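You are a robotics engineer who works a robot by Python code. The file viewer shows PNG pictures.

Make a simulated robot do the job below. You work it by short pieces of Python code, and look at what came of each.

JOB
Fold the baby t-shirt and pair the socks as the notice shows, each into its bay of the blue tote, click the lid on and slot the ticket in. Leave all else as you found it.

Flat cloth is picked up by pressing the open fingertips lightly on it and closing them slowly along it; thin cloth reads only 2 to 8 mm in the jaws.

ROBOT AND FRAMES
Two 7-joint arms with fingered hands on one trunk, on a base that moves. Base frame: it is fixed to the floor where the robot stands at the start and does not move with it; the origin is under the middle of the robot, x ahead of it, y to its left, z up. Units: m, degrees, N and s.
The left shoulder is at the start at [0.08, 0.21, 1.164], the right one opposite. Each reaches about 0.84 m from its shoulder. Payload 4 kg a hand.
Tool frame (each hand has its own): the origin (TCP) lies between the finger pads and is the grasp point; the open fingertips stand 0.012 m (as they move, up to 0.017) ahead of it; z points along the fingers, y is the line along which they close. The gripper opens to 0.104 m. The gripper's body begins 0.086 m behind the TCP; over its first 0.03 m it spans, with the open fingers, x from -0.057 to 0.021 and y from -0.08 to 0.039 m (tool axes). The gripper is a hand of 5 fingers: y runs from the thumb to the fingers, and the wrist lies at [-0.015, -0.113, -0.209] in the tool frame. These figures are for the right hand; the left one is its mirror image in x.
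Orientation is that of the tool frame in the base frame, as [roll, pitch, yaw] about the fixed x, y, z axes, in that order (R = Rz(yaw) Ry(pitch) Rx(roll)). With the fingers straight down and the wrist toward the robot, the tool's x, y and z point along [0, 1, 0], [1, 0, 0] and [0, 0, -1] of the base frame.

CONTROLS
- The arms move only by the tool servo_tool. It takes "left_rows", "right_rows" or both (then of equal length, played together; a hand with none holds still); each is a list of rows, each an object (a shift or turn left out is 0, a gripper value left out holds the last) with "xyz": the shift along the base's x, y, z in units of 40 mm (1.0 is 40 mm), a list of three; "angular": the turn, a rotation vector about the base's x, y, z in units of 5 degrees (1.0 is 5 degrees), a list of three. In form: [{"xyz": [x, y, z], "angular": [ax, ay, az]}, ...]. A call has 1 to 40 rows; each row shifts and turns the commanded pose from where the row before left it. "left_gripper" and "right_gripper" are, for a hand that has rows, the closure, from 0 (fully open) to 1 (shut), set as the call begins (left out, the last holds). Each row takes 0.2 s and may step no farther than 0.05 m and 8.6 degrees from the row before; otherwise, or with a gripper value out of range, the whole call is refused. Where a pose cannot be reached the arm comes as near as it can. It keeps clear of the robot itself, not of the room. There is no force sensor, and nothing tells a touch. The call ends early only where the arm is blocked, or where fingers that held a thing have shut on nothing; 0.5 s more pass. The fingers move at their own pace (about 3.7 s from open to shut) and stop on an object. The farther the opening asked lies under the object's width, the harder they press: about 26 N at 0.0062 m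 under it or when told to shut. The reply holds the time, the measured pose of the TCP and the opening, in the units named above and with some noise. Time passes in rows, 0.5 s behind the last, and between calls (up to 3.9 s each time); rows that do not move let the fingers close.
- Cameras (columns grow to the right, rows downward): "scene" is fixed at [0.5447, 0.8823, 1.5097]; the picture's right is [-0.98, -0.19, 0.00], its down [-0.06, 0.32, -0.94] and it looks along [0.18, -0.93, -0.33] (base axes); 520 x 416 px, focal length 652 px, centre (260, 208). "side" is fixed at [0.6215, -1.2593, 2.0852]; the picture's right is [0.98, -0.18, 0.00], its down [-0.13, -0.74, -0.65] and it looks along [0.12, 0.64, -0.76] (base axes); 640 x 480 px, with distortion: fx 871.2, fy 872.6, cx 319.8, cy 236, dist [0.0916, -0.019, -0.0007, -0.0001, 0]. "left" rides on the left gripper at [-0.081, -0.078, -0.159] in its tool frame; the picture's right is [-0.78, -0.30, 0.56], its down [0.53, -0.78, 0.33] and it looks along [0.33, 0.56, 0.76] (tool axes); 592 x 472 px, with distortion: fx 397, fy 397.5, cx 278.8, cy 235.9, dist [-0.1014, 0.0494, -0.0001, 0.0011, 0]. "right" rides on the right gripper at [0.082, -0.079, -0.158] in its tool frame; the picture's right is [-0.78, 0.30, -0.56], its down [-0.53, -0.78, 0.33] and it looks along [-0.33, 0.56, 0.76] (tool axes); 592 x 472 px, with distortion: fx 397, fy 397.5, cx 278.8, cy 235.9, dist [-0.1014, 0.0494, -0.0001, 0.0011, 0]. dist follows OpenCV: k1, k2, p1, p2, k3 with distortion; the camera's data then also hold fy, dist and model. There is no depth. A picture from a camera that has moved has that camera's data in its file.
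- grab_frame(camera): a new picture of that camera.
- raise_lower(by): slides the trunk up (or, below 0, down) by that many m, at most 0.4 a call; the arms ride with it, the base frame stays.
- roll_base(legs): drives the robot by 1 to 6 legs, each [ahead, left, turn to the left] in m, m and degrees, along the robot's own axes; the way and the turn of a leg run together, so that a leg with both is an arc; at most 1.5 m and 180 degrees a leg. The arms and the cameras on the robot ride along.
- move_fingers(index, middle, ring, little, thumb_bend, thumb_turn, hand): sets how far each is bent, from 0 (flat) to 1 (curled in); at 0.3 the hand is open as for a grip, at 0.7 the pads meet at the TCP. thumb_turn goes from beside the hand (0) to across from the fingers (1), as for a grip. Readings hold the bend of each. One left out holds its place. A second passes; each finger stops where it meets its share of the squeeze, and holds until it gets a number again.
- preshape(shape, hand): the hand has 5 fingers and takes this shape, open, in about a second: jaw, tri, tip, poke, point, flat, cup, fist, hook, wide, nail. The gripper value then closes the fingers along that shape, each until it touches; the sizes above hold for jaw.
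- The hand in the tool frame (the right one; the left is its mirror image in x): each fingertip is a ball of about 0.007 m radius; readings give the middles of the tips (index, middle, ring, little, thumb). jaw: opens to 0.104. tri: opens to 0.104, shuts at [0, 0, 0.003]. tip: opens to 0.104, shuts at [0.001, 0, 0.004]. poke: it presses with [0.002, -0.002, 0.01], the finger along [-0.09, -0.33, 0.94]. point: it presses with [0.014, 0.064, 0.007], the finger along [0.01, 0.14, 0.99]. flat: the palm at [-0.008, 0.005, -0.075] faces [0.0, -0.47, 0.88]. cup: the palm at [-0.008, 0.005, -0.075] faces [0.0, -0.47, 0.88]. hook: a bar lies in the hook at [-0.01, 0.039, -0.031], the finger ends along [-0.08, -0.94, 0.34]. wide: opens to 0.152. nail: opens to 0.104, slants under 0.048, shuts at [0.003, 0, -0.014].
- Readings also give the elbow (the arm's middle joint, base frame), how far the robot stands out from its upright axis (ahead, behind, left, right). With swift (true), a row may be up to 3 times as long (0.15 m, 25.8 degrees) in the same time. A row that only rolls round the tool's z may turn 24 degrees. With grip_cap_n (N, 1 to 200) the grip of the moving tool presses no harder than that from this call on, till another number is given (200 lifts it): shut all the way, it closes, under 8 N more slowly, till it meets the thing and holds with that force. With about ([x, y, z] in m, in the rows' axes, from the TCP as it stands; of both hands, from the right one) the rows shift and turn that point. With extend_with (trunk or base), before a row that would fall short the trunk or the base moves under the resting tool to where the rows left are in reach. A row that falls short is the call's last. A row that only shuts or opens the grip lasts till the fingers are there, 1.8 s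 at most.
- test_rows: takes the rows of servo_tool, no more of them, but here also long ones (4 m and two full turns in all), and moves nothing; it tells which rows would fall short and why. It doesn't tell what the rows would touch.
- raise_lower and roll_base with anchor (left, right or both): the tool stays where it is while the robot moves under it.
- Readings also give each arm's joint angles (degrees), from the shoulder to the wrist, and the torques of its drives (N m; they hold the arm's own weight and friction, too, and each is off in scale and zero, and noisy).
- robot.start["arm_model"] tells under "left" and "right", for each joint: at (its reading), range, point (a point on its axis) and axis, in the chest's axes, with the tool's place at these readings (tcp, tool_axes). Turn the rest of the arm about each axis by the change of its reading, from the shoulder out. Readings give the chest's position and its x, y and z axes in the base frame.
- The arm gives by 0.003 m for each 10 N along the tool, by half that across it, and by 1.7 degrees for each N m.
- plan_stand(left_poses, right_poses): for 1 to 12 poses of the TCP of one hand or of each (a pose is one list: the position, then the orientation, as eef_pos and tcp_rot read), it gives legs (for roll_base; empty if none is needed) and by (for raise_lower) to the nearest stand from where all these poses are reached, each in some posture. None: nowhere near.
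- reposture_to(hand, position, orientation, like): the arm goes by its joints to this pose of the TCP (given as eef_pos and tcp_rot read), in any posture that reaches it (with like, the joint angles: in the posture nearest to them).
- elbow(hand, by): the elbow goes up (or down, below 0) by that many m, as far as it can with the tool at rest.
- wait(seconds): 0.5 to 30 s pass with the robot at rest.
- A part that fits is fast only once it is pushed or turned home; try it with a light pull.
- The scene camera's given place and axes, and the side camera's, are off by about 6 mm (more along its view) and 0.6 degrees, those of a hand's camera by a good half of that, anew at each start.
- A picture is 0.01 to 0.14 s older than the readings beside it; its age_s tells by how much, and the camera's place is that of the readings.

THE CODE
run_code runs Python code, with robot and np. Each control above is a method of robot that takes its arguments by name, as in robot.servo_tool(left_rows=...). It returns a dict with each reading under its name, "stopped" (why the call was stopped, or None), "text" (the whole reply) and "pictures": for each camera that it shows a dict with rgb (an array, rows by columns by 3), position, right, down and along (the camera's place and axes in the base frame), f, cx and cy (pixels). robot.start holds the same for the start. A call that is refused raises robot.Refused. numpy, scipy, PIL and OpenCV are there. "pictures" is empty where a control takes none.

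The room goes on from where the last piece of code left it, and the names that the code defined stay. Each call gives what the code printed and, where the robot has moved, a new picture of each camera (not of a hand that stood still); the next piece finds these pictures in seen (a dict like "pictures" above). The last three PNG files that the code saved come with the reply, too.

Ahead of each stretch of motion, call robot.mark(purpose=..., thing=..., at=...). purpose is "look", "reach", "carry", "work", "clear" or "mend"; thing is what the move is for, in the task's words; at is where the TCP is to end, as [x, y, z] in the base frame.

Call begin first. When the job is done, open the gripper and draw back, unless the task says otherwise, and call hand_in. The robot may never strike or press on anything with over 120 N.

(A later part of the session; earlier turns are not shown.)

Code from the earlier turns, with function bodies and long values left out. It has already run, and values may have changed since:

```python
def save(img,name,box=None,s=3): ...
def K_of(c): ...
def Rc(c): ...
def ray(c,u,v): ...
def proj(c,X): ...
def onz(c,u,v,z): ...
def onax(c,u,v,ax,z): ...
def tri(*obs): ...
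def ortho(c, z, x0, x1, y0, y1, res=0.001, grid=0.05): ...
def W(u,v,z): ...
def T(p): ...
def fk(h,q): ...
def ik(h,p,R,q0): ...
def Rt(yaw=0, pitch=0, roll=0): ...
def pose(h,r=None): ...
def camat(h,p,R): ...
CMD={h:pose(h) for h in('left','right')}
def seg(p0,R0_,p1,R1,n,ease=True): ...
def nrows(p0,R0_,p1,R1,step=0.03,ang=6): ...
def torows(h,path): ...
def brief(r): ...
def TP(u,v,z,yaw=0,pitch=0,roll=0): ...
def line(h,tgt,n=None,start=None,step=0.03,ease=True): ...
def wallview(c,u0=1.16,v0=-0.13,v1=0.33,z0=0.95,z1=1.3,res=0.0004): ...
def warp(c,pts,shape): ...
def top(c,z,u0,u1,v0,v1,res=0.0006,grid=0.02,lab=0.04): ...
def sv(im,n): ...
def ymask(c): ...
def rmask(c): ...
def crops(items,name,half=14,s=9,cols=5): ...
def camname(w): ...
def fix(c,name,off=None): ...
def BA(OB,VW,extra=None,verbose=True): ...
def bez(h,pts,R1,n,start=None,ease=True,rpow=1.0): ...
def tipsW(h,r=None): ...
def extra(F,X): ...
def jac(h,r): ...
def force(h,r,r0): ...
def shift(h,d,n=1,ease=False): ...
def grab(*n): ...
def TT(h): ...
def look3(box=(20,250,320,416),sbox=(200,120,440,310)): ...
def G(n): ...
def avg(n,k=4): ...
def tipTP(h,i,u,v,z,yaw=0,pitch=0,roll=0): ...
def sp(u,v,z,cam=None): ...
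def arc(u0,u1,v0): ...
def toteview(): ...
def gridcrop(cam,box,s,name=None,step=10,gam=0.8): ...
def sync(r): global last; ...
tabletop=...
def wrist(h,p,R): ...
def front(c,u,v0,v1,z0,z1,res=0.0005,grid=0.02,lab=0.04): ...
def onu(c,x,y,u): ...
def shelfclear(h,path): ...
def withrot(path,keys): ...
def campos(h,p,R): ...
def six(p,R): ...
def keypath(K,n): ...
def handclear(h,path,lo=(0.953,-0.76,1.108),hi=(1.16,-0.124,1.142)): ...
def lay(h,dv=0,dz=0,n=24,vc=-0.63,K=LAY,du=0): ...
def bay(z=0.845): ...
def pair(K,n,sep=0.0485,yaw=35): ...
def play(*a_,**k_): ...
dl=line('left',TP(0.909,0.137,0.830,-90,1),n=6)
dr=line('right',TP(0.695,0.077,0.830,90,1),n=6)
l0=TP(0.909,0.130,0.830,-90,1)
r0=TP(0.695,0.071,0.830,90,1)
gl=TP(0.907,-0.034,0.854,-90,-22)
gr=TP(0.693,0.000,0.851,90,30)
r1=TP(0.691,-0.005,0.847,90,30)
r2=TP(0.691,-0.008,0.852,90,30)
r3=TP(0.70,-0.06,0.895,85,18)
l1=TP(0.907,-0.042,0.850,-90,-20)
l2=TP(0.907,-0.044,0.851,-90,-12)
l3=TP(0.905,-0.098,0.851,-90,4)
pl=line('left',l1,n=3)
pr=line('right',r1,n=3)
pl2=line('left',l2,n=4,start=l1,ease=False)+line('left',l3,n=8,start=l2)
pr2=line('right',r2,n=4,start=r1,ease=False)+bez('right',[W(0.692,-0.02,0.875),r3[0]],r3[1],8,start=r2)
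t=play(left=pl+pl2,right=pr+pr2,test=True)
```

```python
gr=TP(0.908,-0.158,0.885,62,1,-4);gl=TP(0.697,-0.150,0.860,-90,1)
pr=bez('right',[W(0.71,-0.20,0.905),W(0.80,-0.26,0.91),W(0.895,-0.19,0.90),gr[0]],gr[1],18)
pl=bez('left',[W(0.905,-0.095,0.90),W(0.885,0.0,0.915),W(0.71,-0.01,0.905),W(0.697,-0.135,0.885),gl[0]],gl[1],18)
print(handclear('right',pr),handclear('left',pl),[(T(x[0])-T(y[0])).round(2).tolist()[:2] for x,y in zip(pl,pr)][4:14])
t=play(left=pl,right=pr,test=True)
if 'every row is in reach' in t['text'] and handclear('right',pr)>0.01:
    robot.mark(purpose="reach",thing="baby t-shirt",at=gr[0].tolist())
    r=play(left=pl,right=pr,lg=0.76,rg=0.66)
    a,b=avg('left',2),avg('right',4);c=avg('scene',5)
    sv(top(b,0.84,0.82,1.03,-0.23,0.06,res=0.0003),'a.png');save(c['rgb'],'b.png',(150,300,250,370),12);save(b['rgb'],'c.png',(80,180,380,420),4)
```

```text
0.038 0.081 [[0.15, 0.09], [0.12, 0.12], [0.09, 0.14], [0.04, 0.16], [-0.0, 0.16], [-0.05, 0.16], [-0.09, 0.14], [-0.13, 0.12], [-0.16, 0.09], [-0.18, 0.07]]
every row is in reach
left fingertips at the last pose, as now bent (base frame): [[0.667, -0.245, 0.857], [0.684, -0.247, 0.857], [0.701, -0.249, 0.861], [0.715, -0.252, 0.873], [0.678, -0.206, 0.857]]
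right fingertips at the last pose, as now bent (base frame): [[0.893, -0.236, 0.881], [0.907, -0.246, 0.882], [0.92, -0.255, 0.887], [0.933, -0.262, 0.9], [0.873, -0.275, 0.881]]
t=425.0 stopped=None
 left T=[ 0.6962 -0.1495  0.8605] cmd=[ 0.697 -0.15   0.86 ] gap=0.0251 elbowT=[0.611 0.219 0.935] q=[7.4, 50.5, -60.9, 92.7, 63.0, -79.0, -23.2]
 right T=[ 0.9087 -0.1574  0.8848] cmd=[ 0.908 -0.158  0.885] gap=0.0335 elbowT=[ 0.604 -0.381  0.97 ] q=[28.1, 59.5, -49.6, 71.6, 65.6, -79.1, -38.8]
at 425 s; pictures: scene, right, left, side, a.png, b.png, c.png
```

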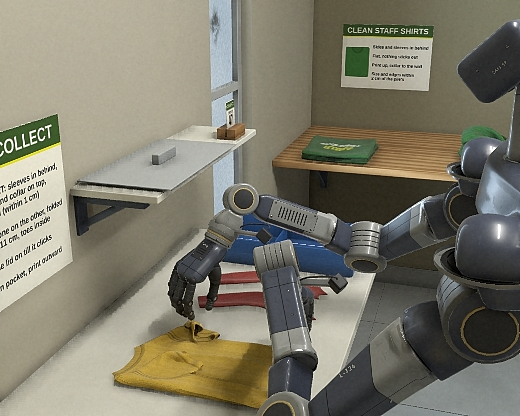

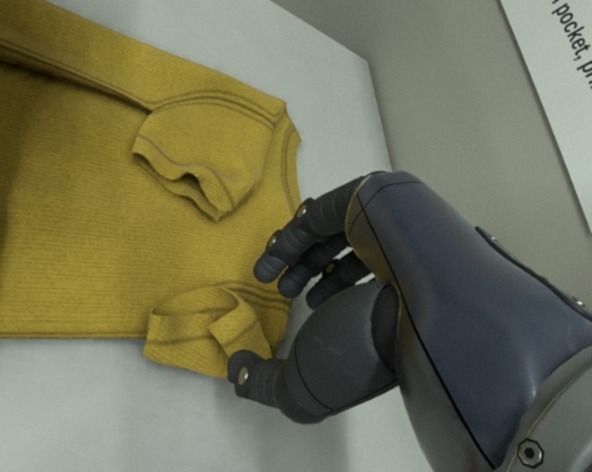

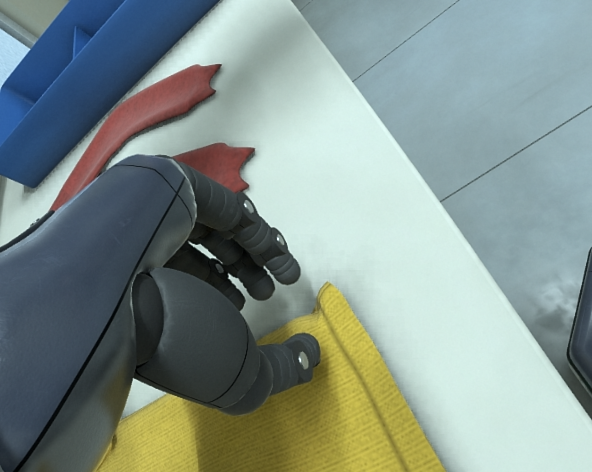

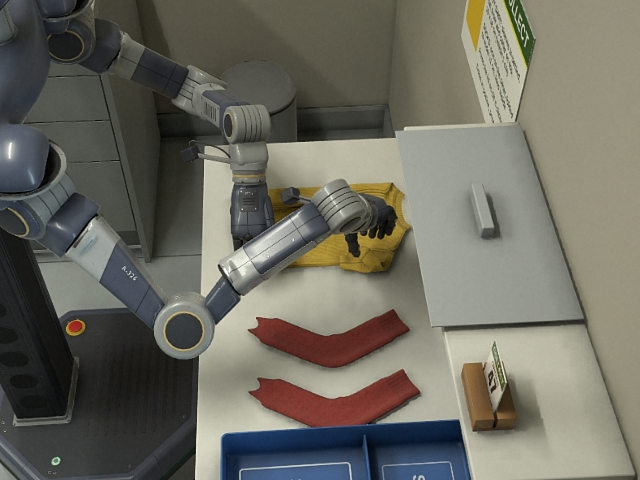

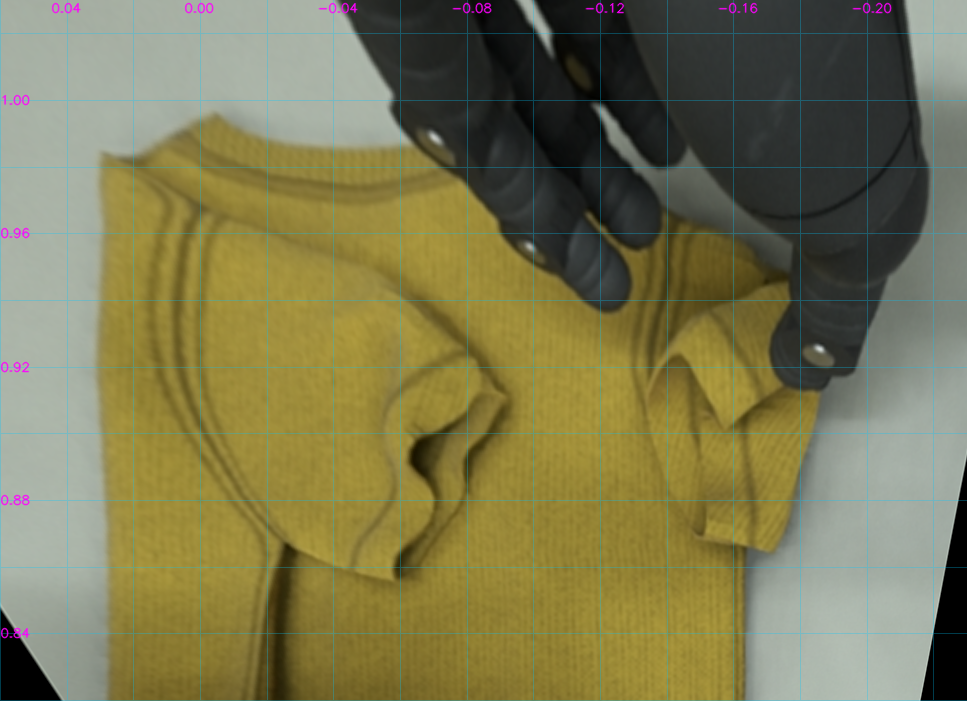

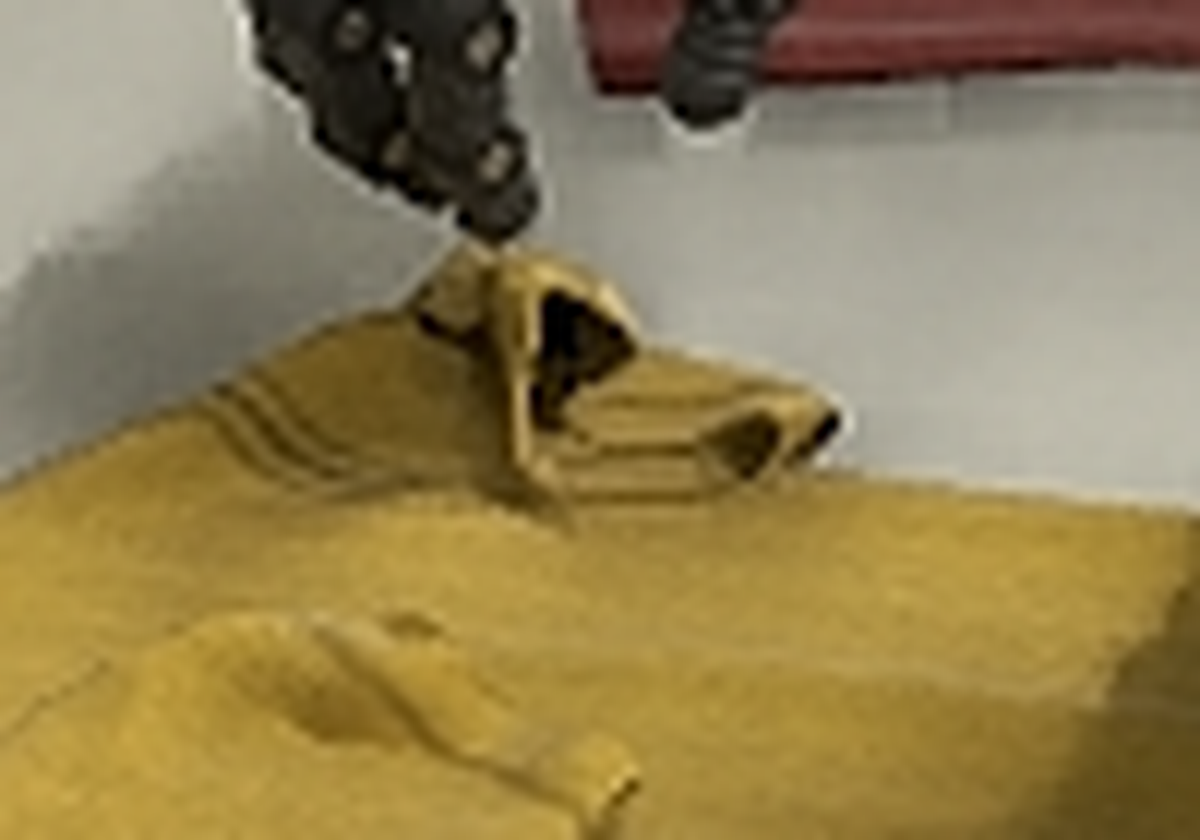

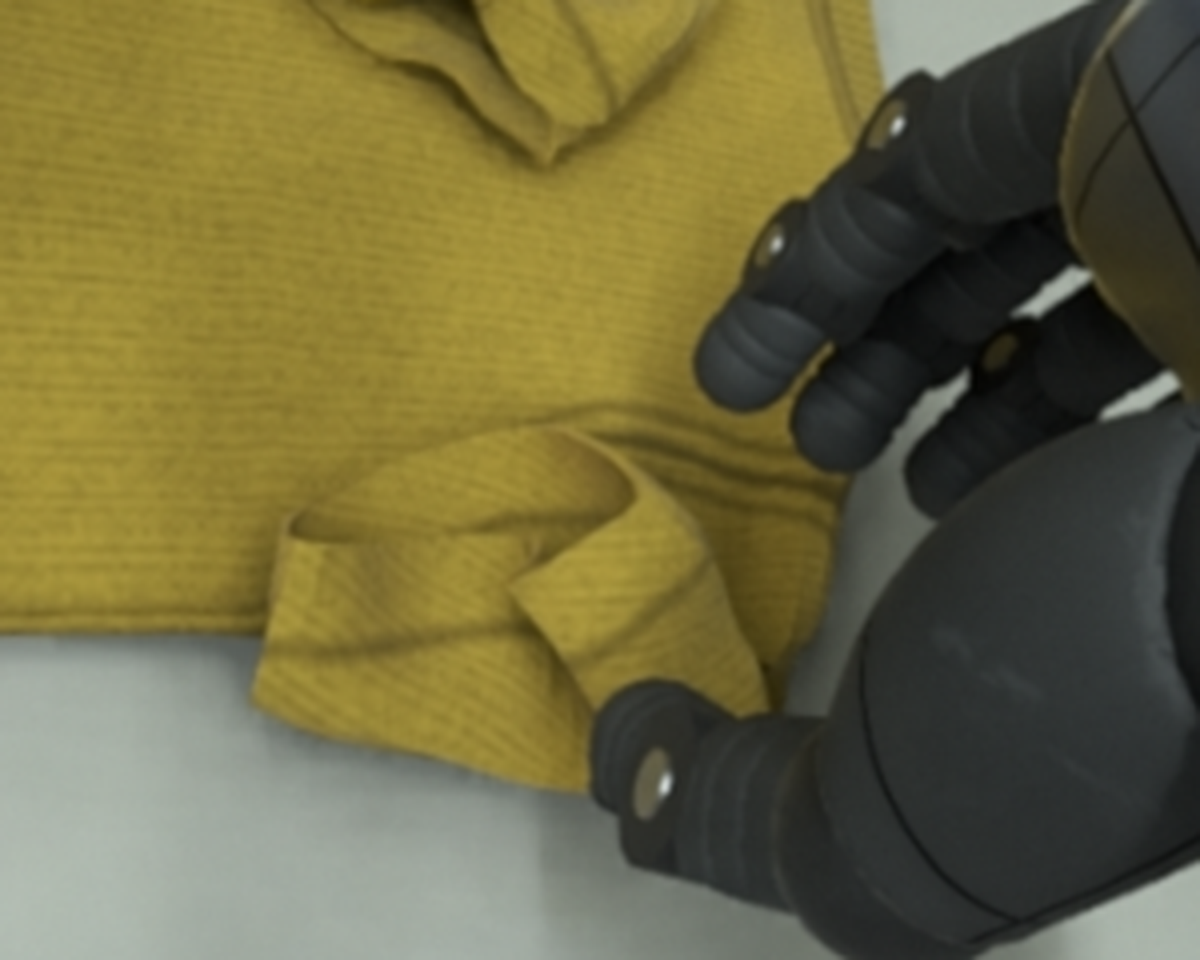

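```python
import linecache, inspect
for h in ('left','right'):
    p,R=CMD[h]; print(h, np.round(T(p),4))
tabletop(0.835)
```

```text
left [ 0.697 -0.15   0.86 ]
right [ 0.908 -0.158  0.885]
at 425 s; pictures: c.png, a.png, b.png
```

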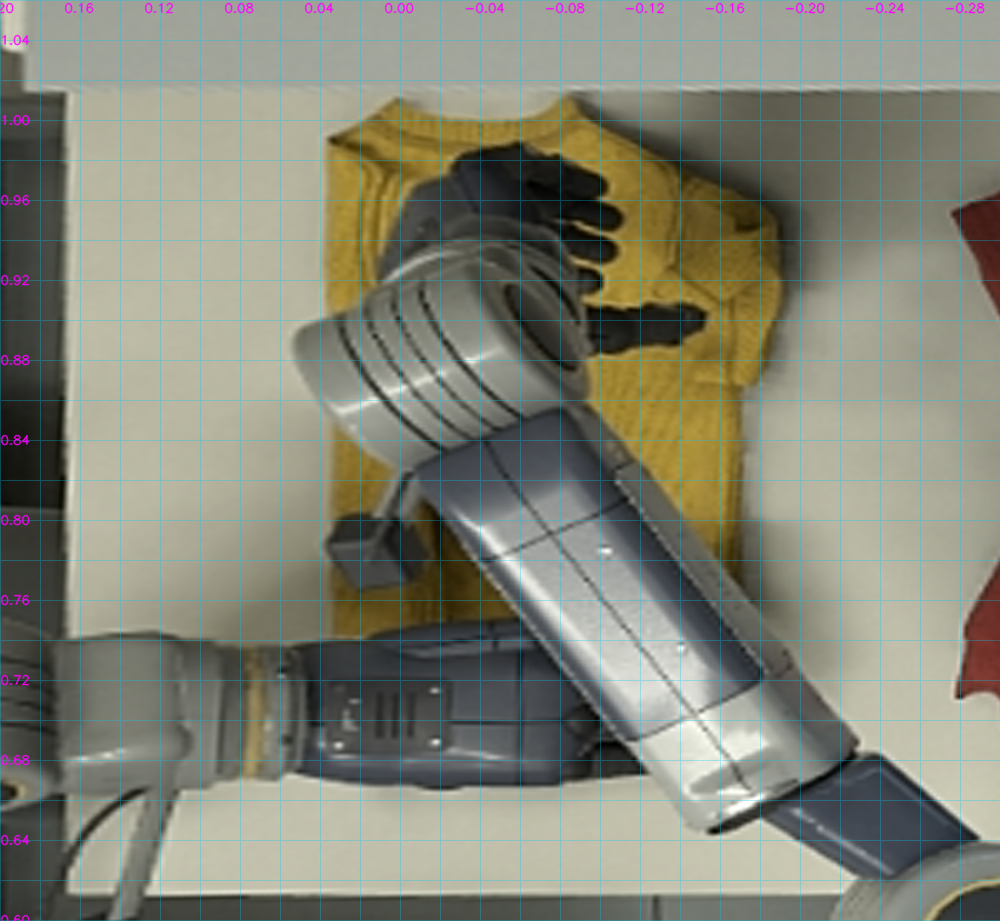

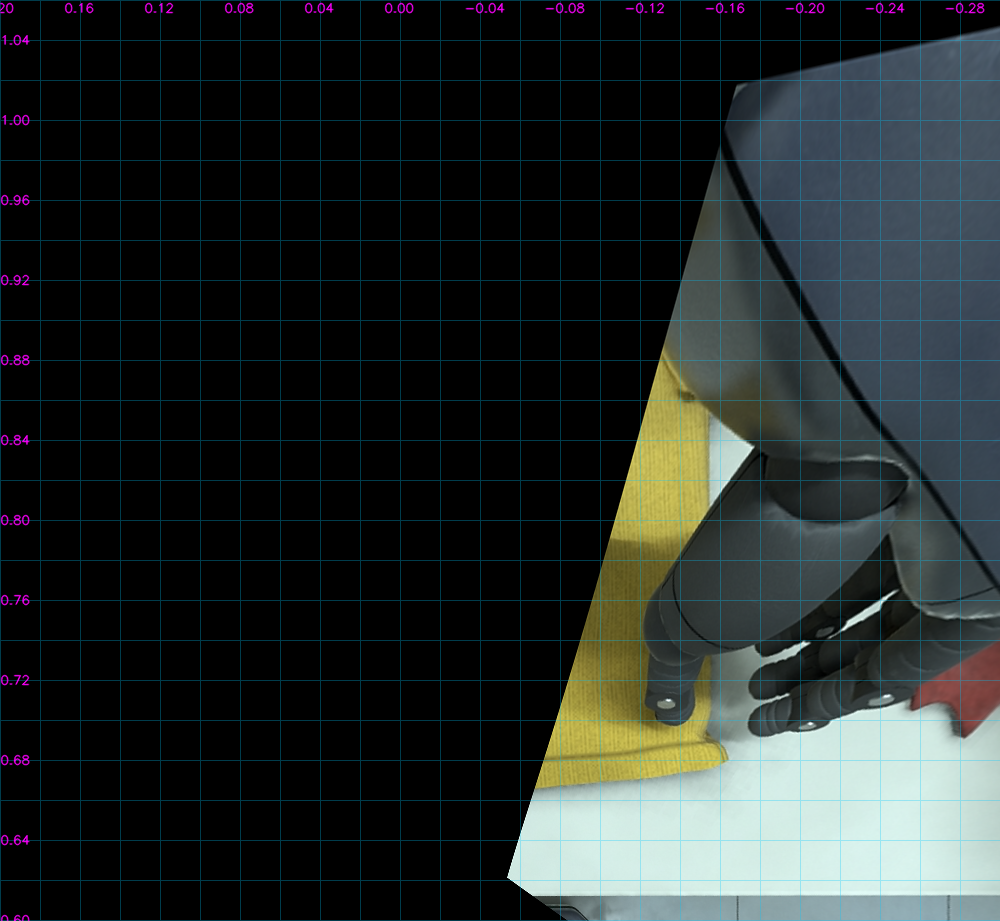

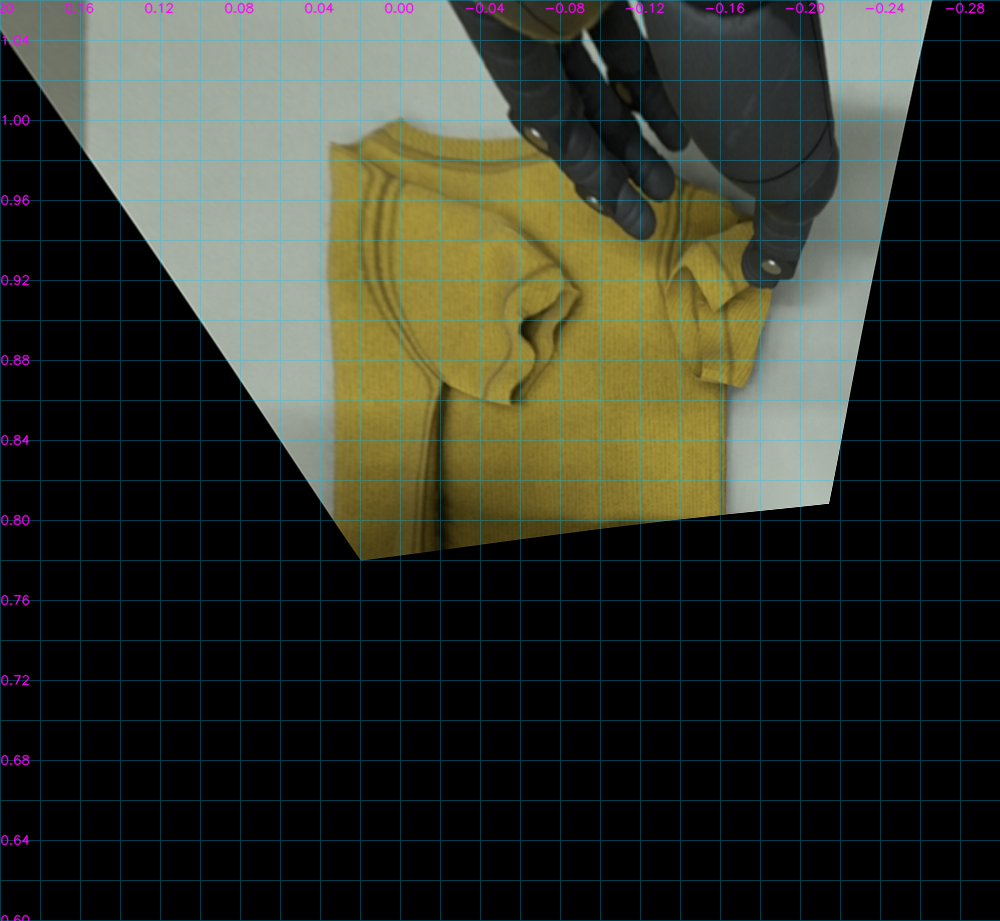

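```python
ks=sorted([k for k in linecache.cache if k.startswith('code')],key=lambda s:int(s[4:]))
print(ks[-1])
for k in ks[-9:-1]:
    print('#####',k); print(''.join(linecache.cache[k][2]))
a,b,d,e=avg('left',2),avg('right',3),avg('side',3),avg('scene',3)
save(b['rgb'],'a.png',None,2)
save(e['rgb'],'b.png',None,2)
save(d['rgb'],'c.png',None,1.8)
```

```text
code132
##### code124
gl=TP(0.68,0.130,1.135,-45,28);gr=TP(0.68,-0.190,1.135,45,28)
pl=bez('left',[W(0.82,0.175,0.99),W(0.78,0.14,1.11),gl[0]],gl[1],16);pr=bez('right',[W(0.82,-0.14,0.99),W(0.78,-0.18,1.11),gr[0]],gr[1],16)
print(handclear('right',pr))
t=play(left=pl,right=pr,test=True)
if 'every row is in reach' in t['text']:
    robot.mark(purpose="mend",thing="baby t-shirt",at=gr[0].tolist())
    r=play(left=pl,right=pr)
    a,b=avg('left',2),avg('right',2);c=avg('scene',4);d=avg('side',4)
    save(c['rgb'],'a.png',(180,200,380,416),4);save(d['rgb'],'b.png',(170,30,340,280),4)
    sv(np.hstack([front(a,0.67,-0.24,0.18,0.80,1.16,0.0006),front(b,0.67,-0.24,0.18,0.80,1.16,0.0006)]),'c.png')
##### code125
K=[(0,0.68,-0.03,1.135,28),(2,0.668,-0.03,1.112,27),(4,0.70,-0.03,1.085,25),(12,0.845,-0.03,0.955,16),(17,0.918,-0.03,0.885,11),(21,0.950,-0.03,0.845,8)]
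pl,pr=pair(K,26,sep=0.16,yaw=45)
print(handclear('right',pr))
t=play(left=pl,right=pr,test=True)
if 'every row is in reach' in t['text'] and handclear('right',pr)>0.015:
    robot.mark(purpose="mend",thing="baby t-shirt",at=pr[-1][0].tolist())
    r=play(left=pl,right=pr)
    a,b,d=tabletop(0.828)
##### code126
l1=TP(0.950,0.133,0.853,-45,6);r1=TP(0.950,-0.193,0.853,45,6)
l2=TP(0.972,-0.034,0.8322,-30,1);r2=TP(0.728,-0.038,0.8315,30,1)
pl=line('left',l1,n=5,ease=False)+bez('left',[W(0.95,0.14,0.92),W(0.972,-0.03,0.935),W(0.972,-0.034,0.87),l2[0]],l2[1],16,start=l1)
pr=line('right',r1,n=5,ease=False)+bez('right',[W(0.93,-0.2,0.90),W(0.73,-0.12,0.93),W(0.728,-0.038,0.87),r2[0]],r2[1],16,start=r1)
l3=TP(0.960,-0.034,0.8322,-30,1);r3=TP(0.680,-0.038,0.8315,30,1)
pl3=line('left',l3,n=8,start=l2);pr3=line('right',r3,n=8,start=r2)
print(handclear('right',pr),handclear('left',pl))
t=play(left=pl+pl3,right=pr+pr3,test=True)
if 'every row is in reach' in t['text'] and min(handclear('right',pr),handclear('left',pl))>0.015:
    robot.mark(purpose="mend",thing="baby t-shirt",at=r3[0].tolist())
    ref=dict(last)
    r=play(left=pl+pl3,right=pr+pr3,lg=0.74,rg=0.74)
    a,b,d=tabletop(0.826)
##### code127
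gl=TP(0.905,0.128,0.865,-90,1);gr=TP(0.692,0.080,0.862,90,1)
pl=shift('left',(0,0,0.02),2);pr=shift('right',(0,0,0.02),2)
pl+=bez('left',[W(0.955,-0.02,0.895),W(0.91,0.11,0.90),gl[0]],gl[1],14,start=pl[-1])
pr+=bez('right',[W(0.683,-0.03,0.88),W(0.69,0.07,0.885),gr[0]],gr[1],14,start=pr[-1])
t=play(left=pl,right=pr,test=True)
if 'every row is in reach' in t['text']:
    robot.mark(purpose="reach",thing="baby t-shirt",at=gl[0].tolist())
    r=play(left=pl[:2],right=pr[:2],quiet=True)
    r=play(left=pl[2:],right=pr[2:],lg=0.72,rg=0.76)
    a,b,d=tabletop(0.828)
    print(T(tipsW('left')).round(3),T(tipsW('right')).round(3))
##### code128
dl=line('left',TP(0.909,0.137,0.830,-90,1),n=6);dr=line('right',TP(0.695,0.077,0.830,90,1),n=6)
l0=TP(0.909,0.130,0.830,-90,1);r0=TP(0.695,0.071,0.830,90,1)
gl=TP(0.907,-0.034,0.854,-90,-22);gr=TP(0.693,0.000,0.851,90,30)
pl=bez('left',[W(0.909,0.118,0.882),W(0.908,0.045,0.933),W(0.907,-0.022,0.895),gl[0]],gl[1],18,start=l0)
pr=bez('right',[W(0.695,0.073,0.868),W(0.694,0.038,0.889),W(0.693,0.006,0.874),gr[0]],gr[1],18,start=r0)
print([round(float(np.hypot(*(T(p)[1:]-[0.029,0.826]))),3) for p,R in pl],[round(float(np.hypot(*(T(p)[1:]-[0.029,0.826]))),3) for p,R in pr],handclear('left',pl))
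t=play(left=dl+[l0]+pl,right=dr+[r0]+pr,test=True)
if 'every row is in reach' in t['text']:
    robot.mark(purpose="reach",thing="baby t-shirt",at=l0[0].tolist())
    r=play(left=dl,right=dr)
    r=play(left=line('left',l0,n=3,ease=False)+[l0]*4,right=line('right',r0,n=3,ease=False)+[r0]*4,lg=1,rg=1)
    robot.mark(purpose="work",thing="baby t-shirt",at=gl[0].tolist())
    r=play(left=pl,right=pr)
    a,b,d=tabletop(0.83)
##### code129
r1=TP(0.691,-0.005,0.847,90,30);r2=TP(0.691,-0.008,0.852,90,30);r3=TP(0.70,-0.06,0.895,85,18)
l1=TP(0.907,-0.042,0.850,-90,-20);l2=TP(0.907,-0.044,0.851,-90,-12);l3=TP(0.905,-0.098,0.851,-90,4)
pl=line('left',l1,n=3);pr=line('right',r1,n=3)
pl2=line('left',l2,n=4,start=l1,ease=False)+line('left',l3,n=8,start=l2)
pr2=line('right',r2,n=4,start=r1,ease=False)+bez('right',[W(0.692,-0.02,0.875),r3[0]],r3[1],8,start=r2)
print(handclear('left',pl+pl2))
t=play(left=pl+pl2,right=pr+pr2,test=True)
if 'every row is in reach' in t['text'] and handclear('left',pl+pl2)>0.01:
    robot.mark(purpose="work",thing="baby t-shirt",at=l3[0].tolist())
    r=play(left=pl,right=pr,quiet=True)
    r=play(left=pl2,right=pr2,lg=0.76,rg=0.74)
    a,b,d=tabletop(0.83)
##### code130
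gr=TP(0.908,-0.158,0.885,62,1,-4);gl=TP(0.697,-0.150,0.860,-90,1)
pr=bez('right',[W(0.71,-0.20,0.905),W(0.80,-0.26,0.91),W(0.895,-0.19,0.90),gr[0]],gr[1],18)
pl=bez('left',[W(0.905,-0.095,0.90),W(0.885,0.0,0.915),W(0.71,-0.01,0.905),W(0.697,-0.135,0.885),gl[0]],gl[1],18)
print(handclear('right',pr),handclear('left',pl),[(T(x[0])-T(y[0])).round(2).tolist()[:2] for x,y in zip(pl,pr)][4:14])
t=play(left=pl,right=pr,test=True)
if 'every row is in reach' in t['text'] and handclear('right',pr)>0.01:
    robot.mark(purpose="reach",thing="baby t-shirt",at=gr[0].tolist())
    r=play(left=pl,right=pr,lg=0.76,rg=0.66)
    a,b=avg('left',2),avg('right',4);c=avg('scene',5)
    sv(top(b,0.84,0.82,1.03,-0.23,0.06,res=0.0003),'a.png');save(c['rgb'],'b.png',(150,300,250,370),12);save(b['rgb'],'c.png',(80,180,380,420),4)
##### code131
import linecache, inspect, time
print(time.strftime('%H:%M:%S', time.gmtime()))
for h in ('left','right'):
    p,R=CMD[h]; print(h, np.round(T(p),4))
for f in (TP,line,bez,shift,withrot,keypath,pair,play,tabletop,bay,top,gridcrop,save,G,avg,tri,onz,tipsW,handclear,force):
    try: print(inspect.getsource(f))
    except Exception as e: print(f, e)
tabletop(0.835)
at 425 s; pictures: a.png, b.png, c.png
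```

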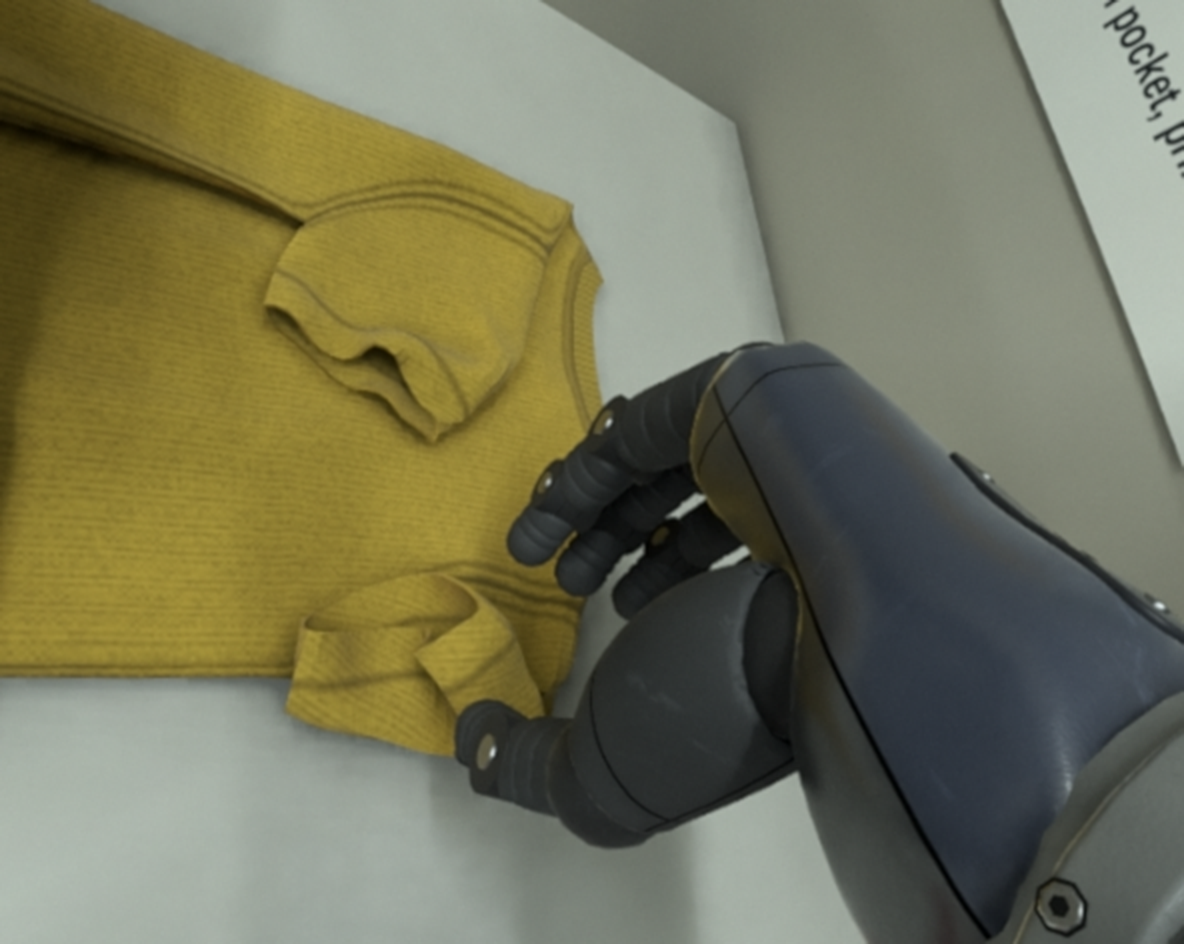

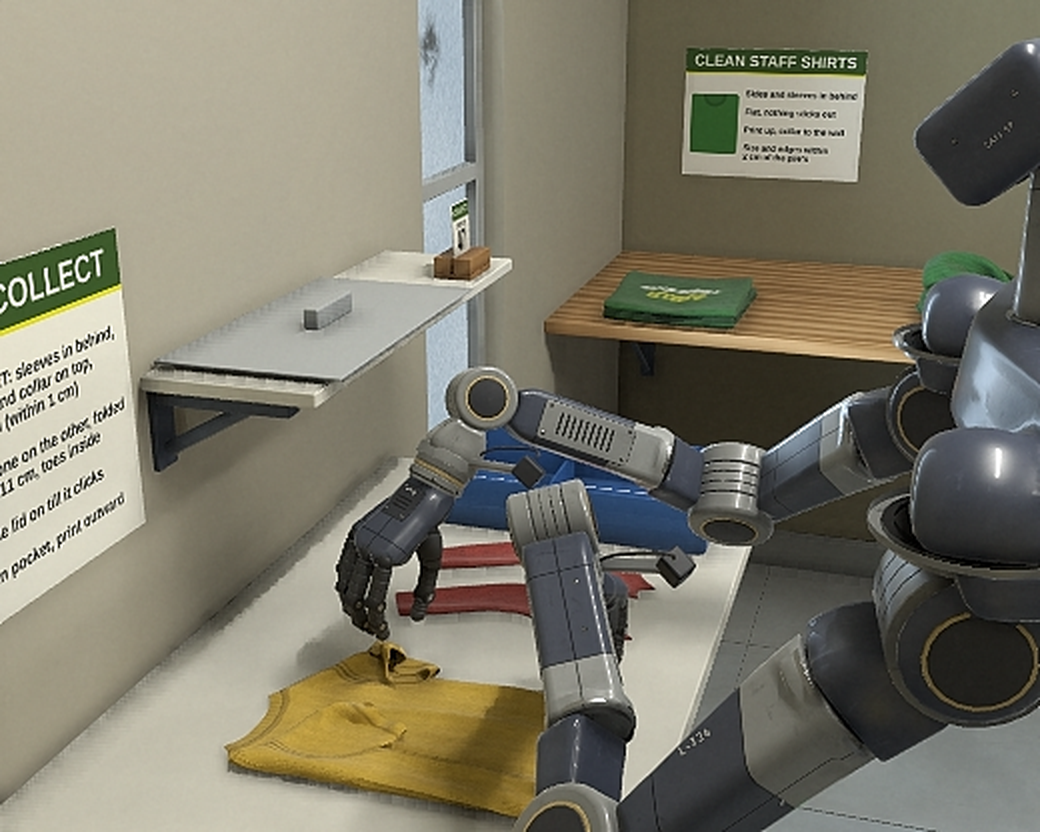

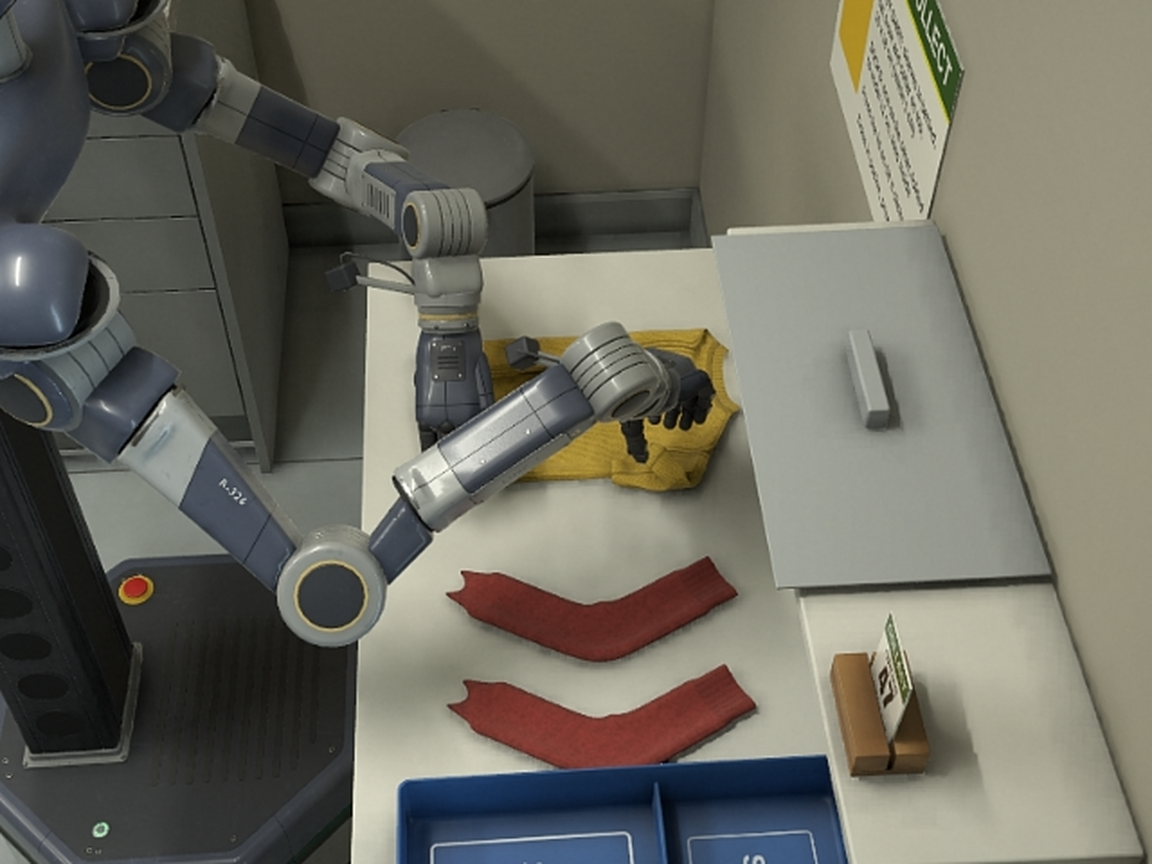

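```python
b,d,e=avg('right',5),avg('side',8),avg('scene',8)
gridcrop(b,(130,260,310,400),6,'a.png');gridcrop(d,(325,235,410,285),12,'b.png',step=5);gridcrop(e,(150,305,235,355),12,'c.png',step=5)
print(T(tipsW('right')).round(3))
```

```text
[[ 0.915 -0.133  0.881]
 [ 0.93  -0.14   0.883]
 [ 0.946 -0.148  0.887]
 [ 0.958 -0.153  0.9  ]
 [ 0.897 -0.18   0.881]]
at 425 s; pictures: a.png, b.png, c.png
```

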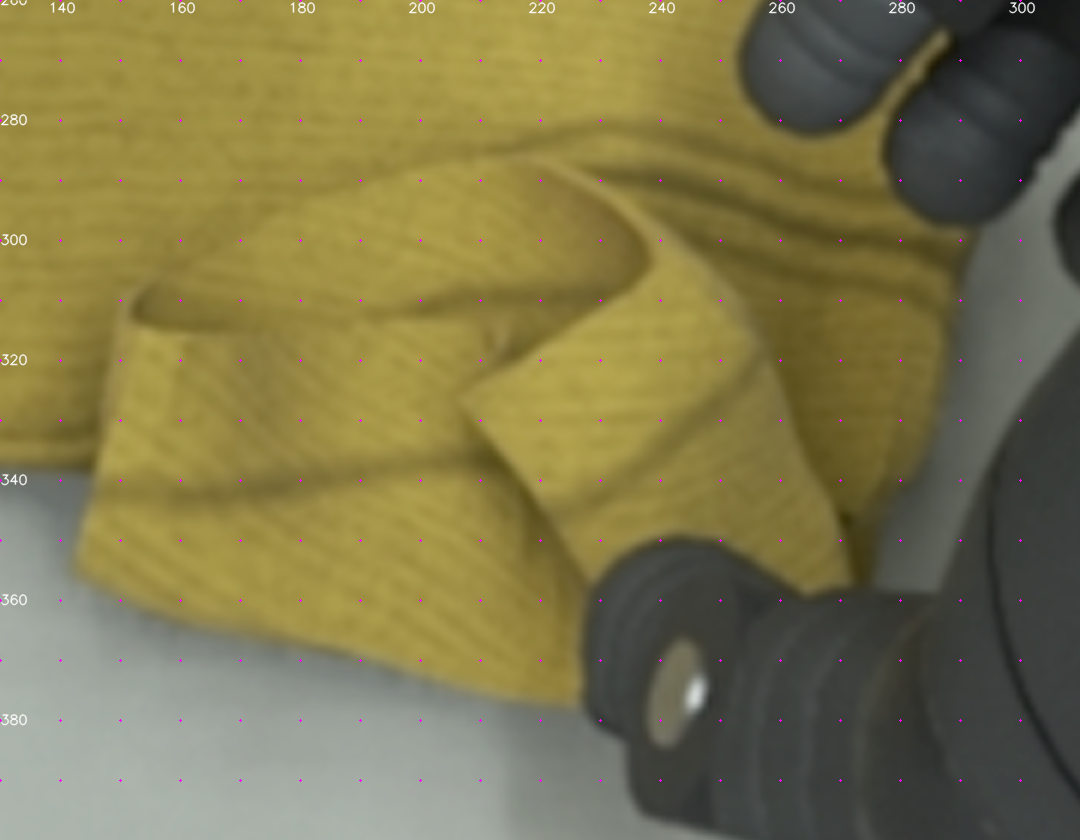

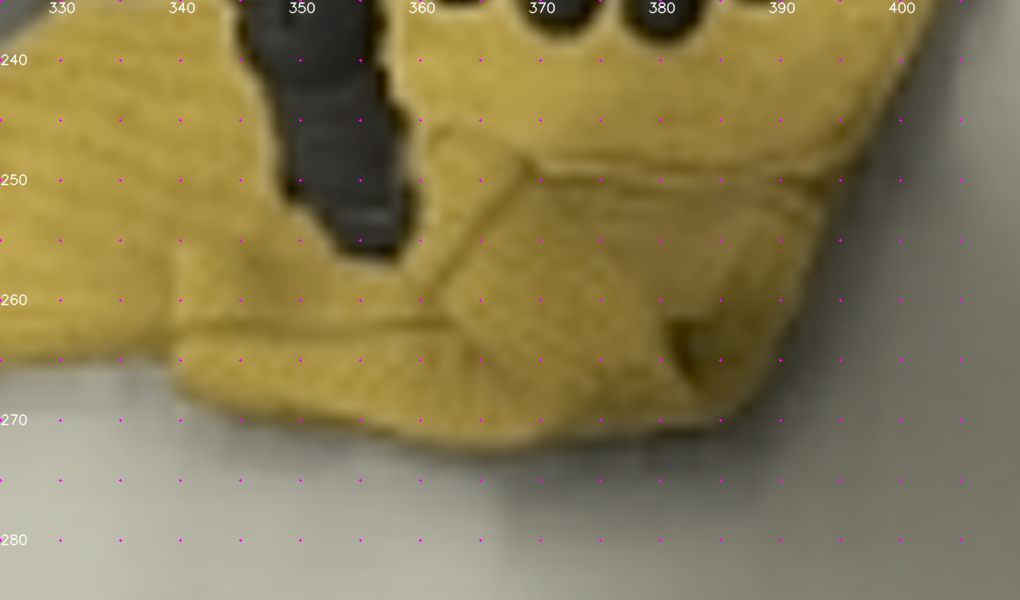

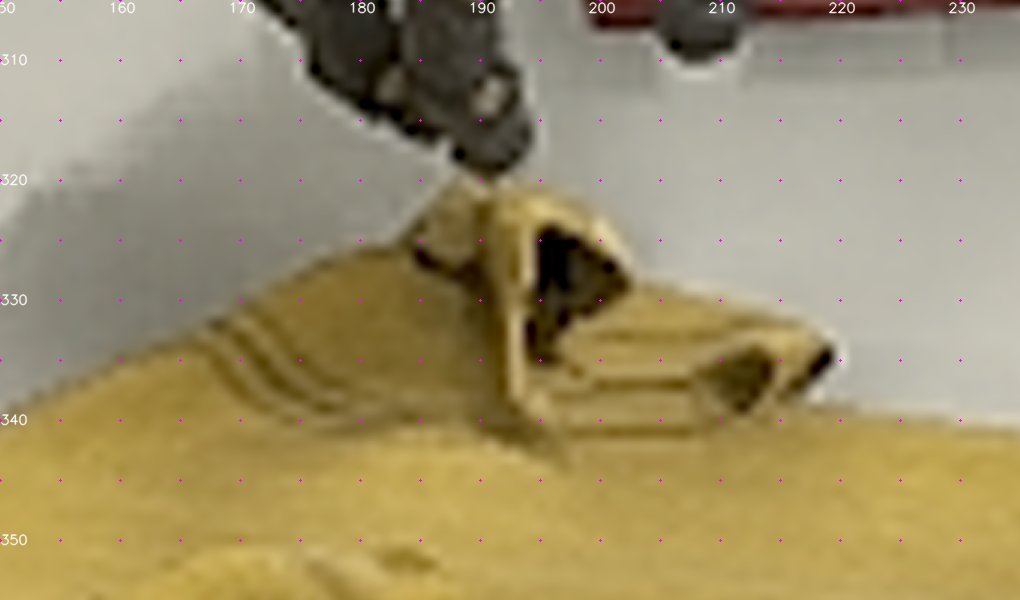

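```python
for nm,obs in dict(pleat=((b,207,327),(d,361.5,260),(e,202,328)),near=((b,151,311),(d,339.5,255),(e,214,335)),arch=((b,239,303),(d,369,249),(e,194,324)),lip=((b,219,286),(d,361,246),(e,193,339)),nearfold=((b,142,355),(d,339.5,267),(e,219.5,334))).items():
    X,res=tri(*obs);print(nm,T(X).round(4),res, T(tri(obs[0],obs[1])[0]).round(4),T(tri(obs[0],obs[2])[0]).round(4))
```

```text
pleat [ 0.9059 -0.1607  0.8377] [0.0044, 0.0042, 0.0028] [ 0.9099 -0.1553  0.8268] [ 0.9018 -0.1579  0.8419]
near [ 0.871  -0.1482  0.8366] [0.001, 0.0013, 0.002] [ 0.8696 -0.1494  0.8384] [ 0.872  -0.1486  0.8359]
arch [ 0.9193 -0.1485  0.8521] [0.0039, 0.0049, 0.0032] [ 0.9244 -0.1427  0.8419] [ 0.9147 -0.1465  0.8553]
lip [ 0.9124 -0.1295  0.8338] [0.0032, 0.0026, 0.0026] [ 0.9107 -0.1334  0.8415] [ 0.9139 -0.1316  0.831 ]
nearfold [ 0.8688 -0.1701  0.8278] [0.0008, 0.0008, 0.0008] [ 0.868  -0.171   0.8298] [ 0.8695 -0.1707  0.8268]
at 425 s; pictures: none, as the robot has not moved
```

```python
r0=TP(0.916,-0.154,0.846,40,1,-2)
dr=bez('right',[W(0.915,-0.155,0.872),r0[0]],r0[1],8,rpow=1.5)
l00=TP(0.696,-0.152,0.830,-90,1);l0=TP(0.696,-0.146,0.830,-90,1)
dl=line('left',l00,n=8)
gl=TP(0.694,-0.078,0.852,-90,28);gr=TP(0.914,-0.025,0.868,40,1,-4)
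pl=bez('left',[W(0.696,-0.148,0.866),W(0.695,-0.115,0.886),W(0.694,-0.085,0.873),gl[0]],gl[1],18,start=l0)
pr=bez('right',[W(0.916,-0.150,0.89),W(0.915,-0.10,0.925),W(0.914,-0.045,0.905),gr[0]],gr[1],18,start=r0)
print([round(float(np.hypot(*(T(p)[1:]-[-0.105,0.826]))),3) for p,R in pl],[round(float(np.hypot(*(T(p)[1:]-[-0.103,0.826]))),3) for p,R in pr],handclear('right',dr+pr))
t=play(left=dl+[l0]+pl,right=dr+[r0]+pr,test=True);print(t['text'][:400])
```

```text
[0.042, 0.043, 0.044, 0.045, 0.046, 0.047, 0.047, 0.047, 0.047, 0.047, 0.046, 0.045, 0.044, 0.043, 0.041, 0.04, 0.039, 0.037] [0.056, 0.058, 0.06, 0.063, 0.065, 0.068, 0.071, 0.074, 0.077, 0.08, 0.082, 0.084, 0.086, 0.087, 0.088, 0.088, 0.089, 0.089] 0.04
every row is in reach
left fingertips at the last pose, as now bent (base frame): [[0.672, -0.173, 0.858], [0.689, -0.174, 0.858], [0.706, -0.174, 0.862], [0.72, -0.172, 0.874], [0.682, -0.138, 0.841]]
right fingertips at the last pose, as now bent (base frame): [[0.924, -0.106, 0.864], [0.933, -0.121, 0.865], [0.942, -0.134, 0.87], [0.952, -0.145, 0.883], [0.885, -0.14, 0.864]]
every row is in reach
left fingertips at the last pose, as now bent (base frame): [[0.672, -0.173, 0.858], [0.689, -0.174, 0.858], [0.706, -0.174, 0.862], [0.72, -0.172, 0.874], [0.682, -0.138, 0.841]]
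right fingertips at the last pose, as now bent (base frame): [[0.924, -0.106, 0.864], [0.933, -0.121, 0.865], [0.942, -0.134, 0.87], [0.952, -0.145, 0.883], [0.885, -0.14, 0.864]]
at 425 s; pictures: scene, side
```

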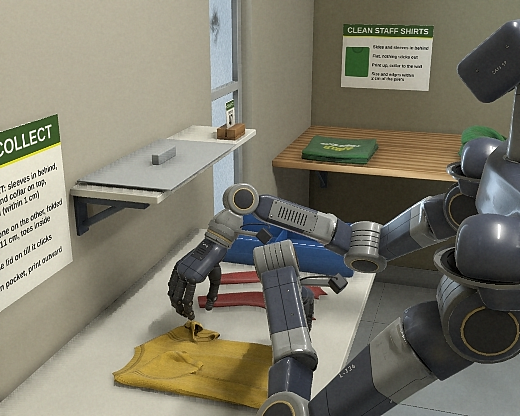

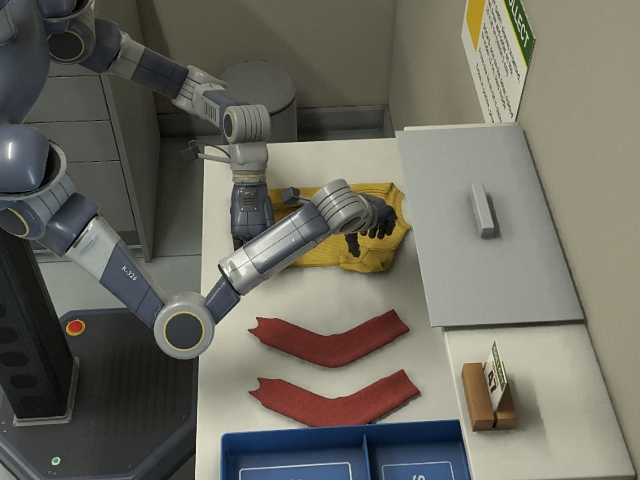

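```python
robot.mark(purpose="reach",thing="baby t-shirt",at=r0[0].tolist())
r=play(left=dl,right=dr)
r=play(left=line('left',l0,n=3,ease=False)+[l0]*4,right=[r0]*7,lg=1,rg=1)
a,b,d,e=avg('left',2),avg('right',3),avg('side',3),avg('scene',5)
save(b['rgb'],'a.png',(80,180,380,420),4);save(a['rgb'],'b.png',(200,180,500,420),4);gridcrop(e,(150,295,235,355),12,'c.png',step=5)
```

```text
t=427.1 stopped=None
 left T=[ 0.6948 -0.1518  0.8332] cmd=[ 0.696 -0.152  0.83 ] gap=0.0254 elbowT=[0.597 0.219 0.923] q=[8.0, 47.1, -62.8, 91.2, 60.5, -76.1, -25.7]
 right T=[ 0.9161 -0.1529  0.8458] cmd=[ 0.916 -0.154  0.846] gap=0.0335 elbowT=[ 0.586 -0.373  0.944] q=[28.3, 52.9, -53.2, 76.4, 49.1, -71.2, -13.8]
t=428.9 stopped=None
 left T=[ 0.6951 -0.1457  0.8333] cmd=[ 0.696 -0.146  0.83 ] gap=0.0 elbowT=[0.595 0.223 0.921] q=[9.2, 46.5, -62.8, 92.0, 60.7, -76.6, -26.2]
 right T=[ 0.9163 -0.1531  0.8459] cmd=[ 0.916 -0.154  0.846] gap=0.0 elbowT=[ 0.586 -0.373  0.944] q=[28.3, 52.9, -53.1, 76.4, 49.1, -71.2, -13.8]
at 429 s; pictures: scene, right, left, side, a.png, b.png, c.png
```

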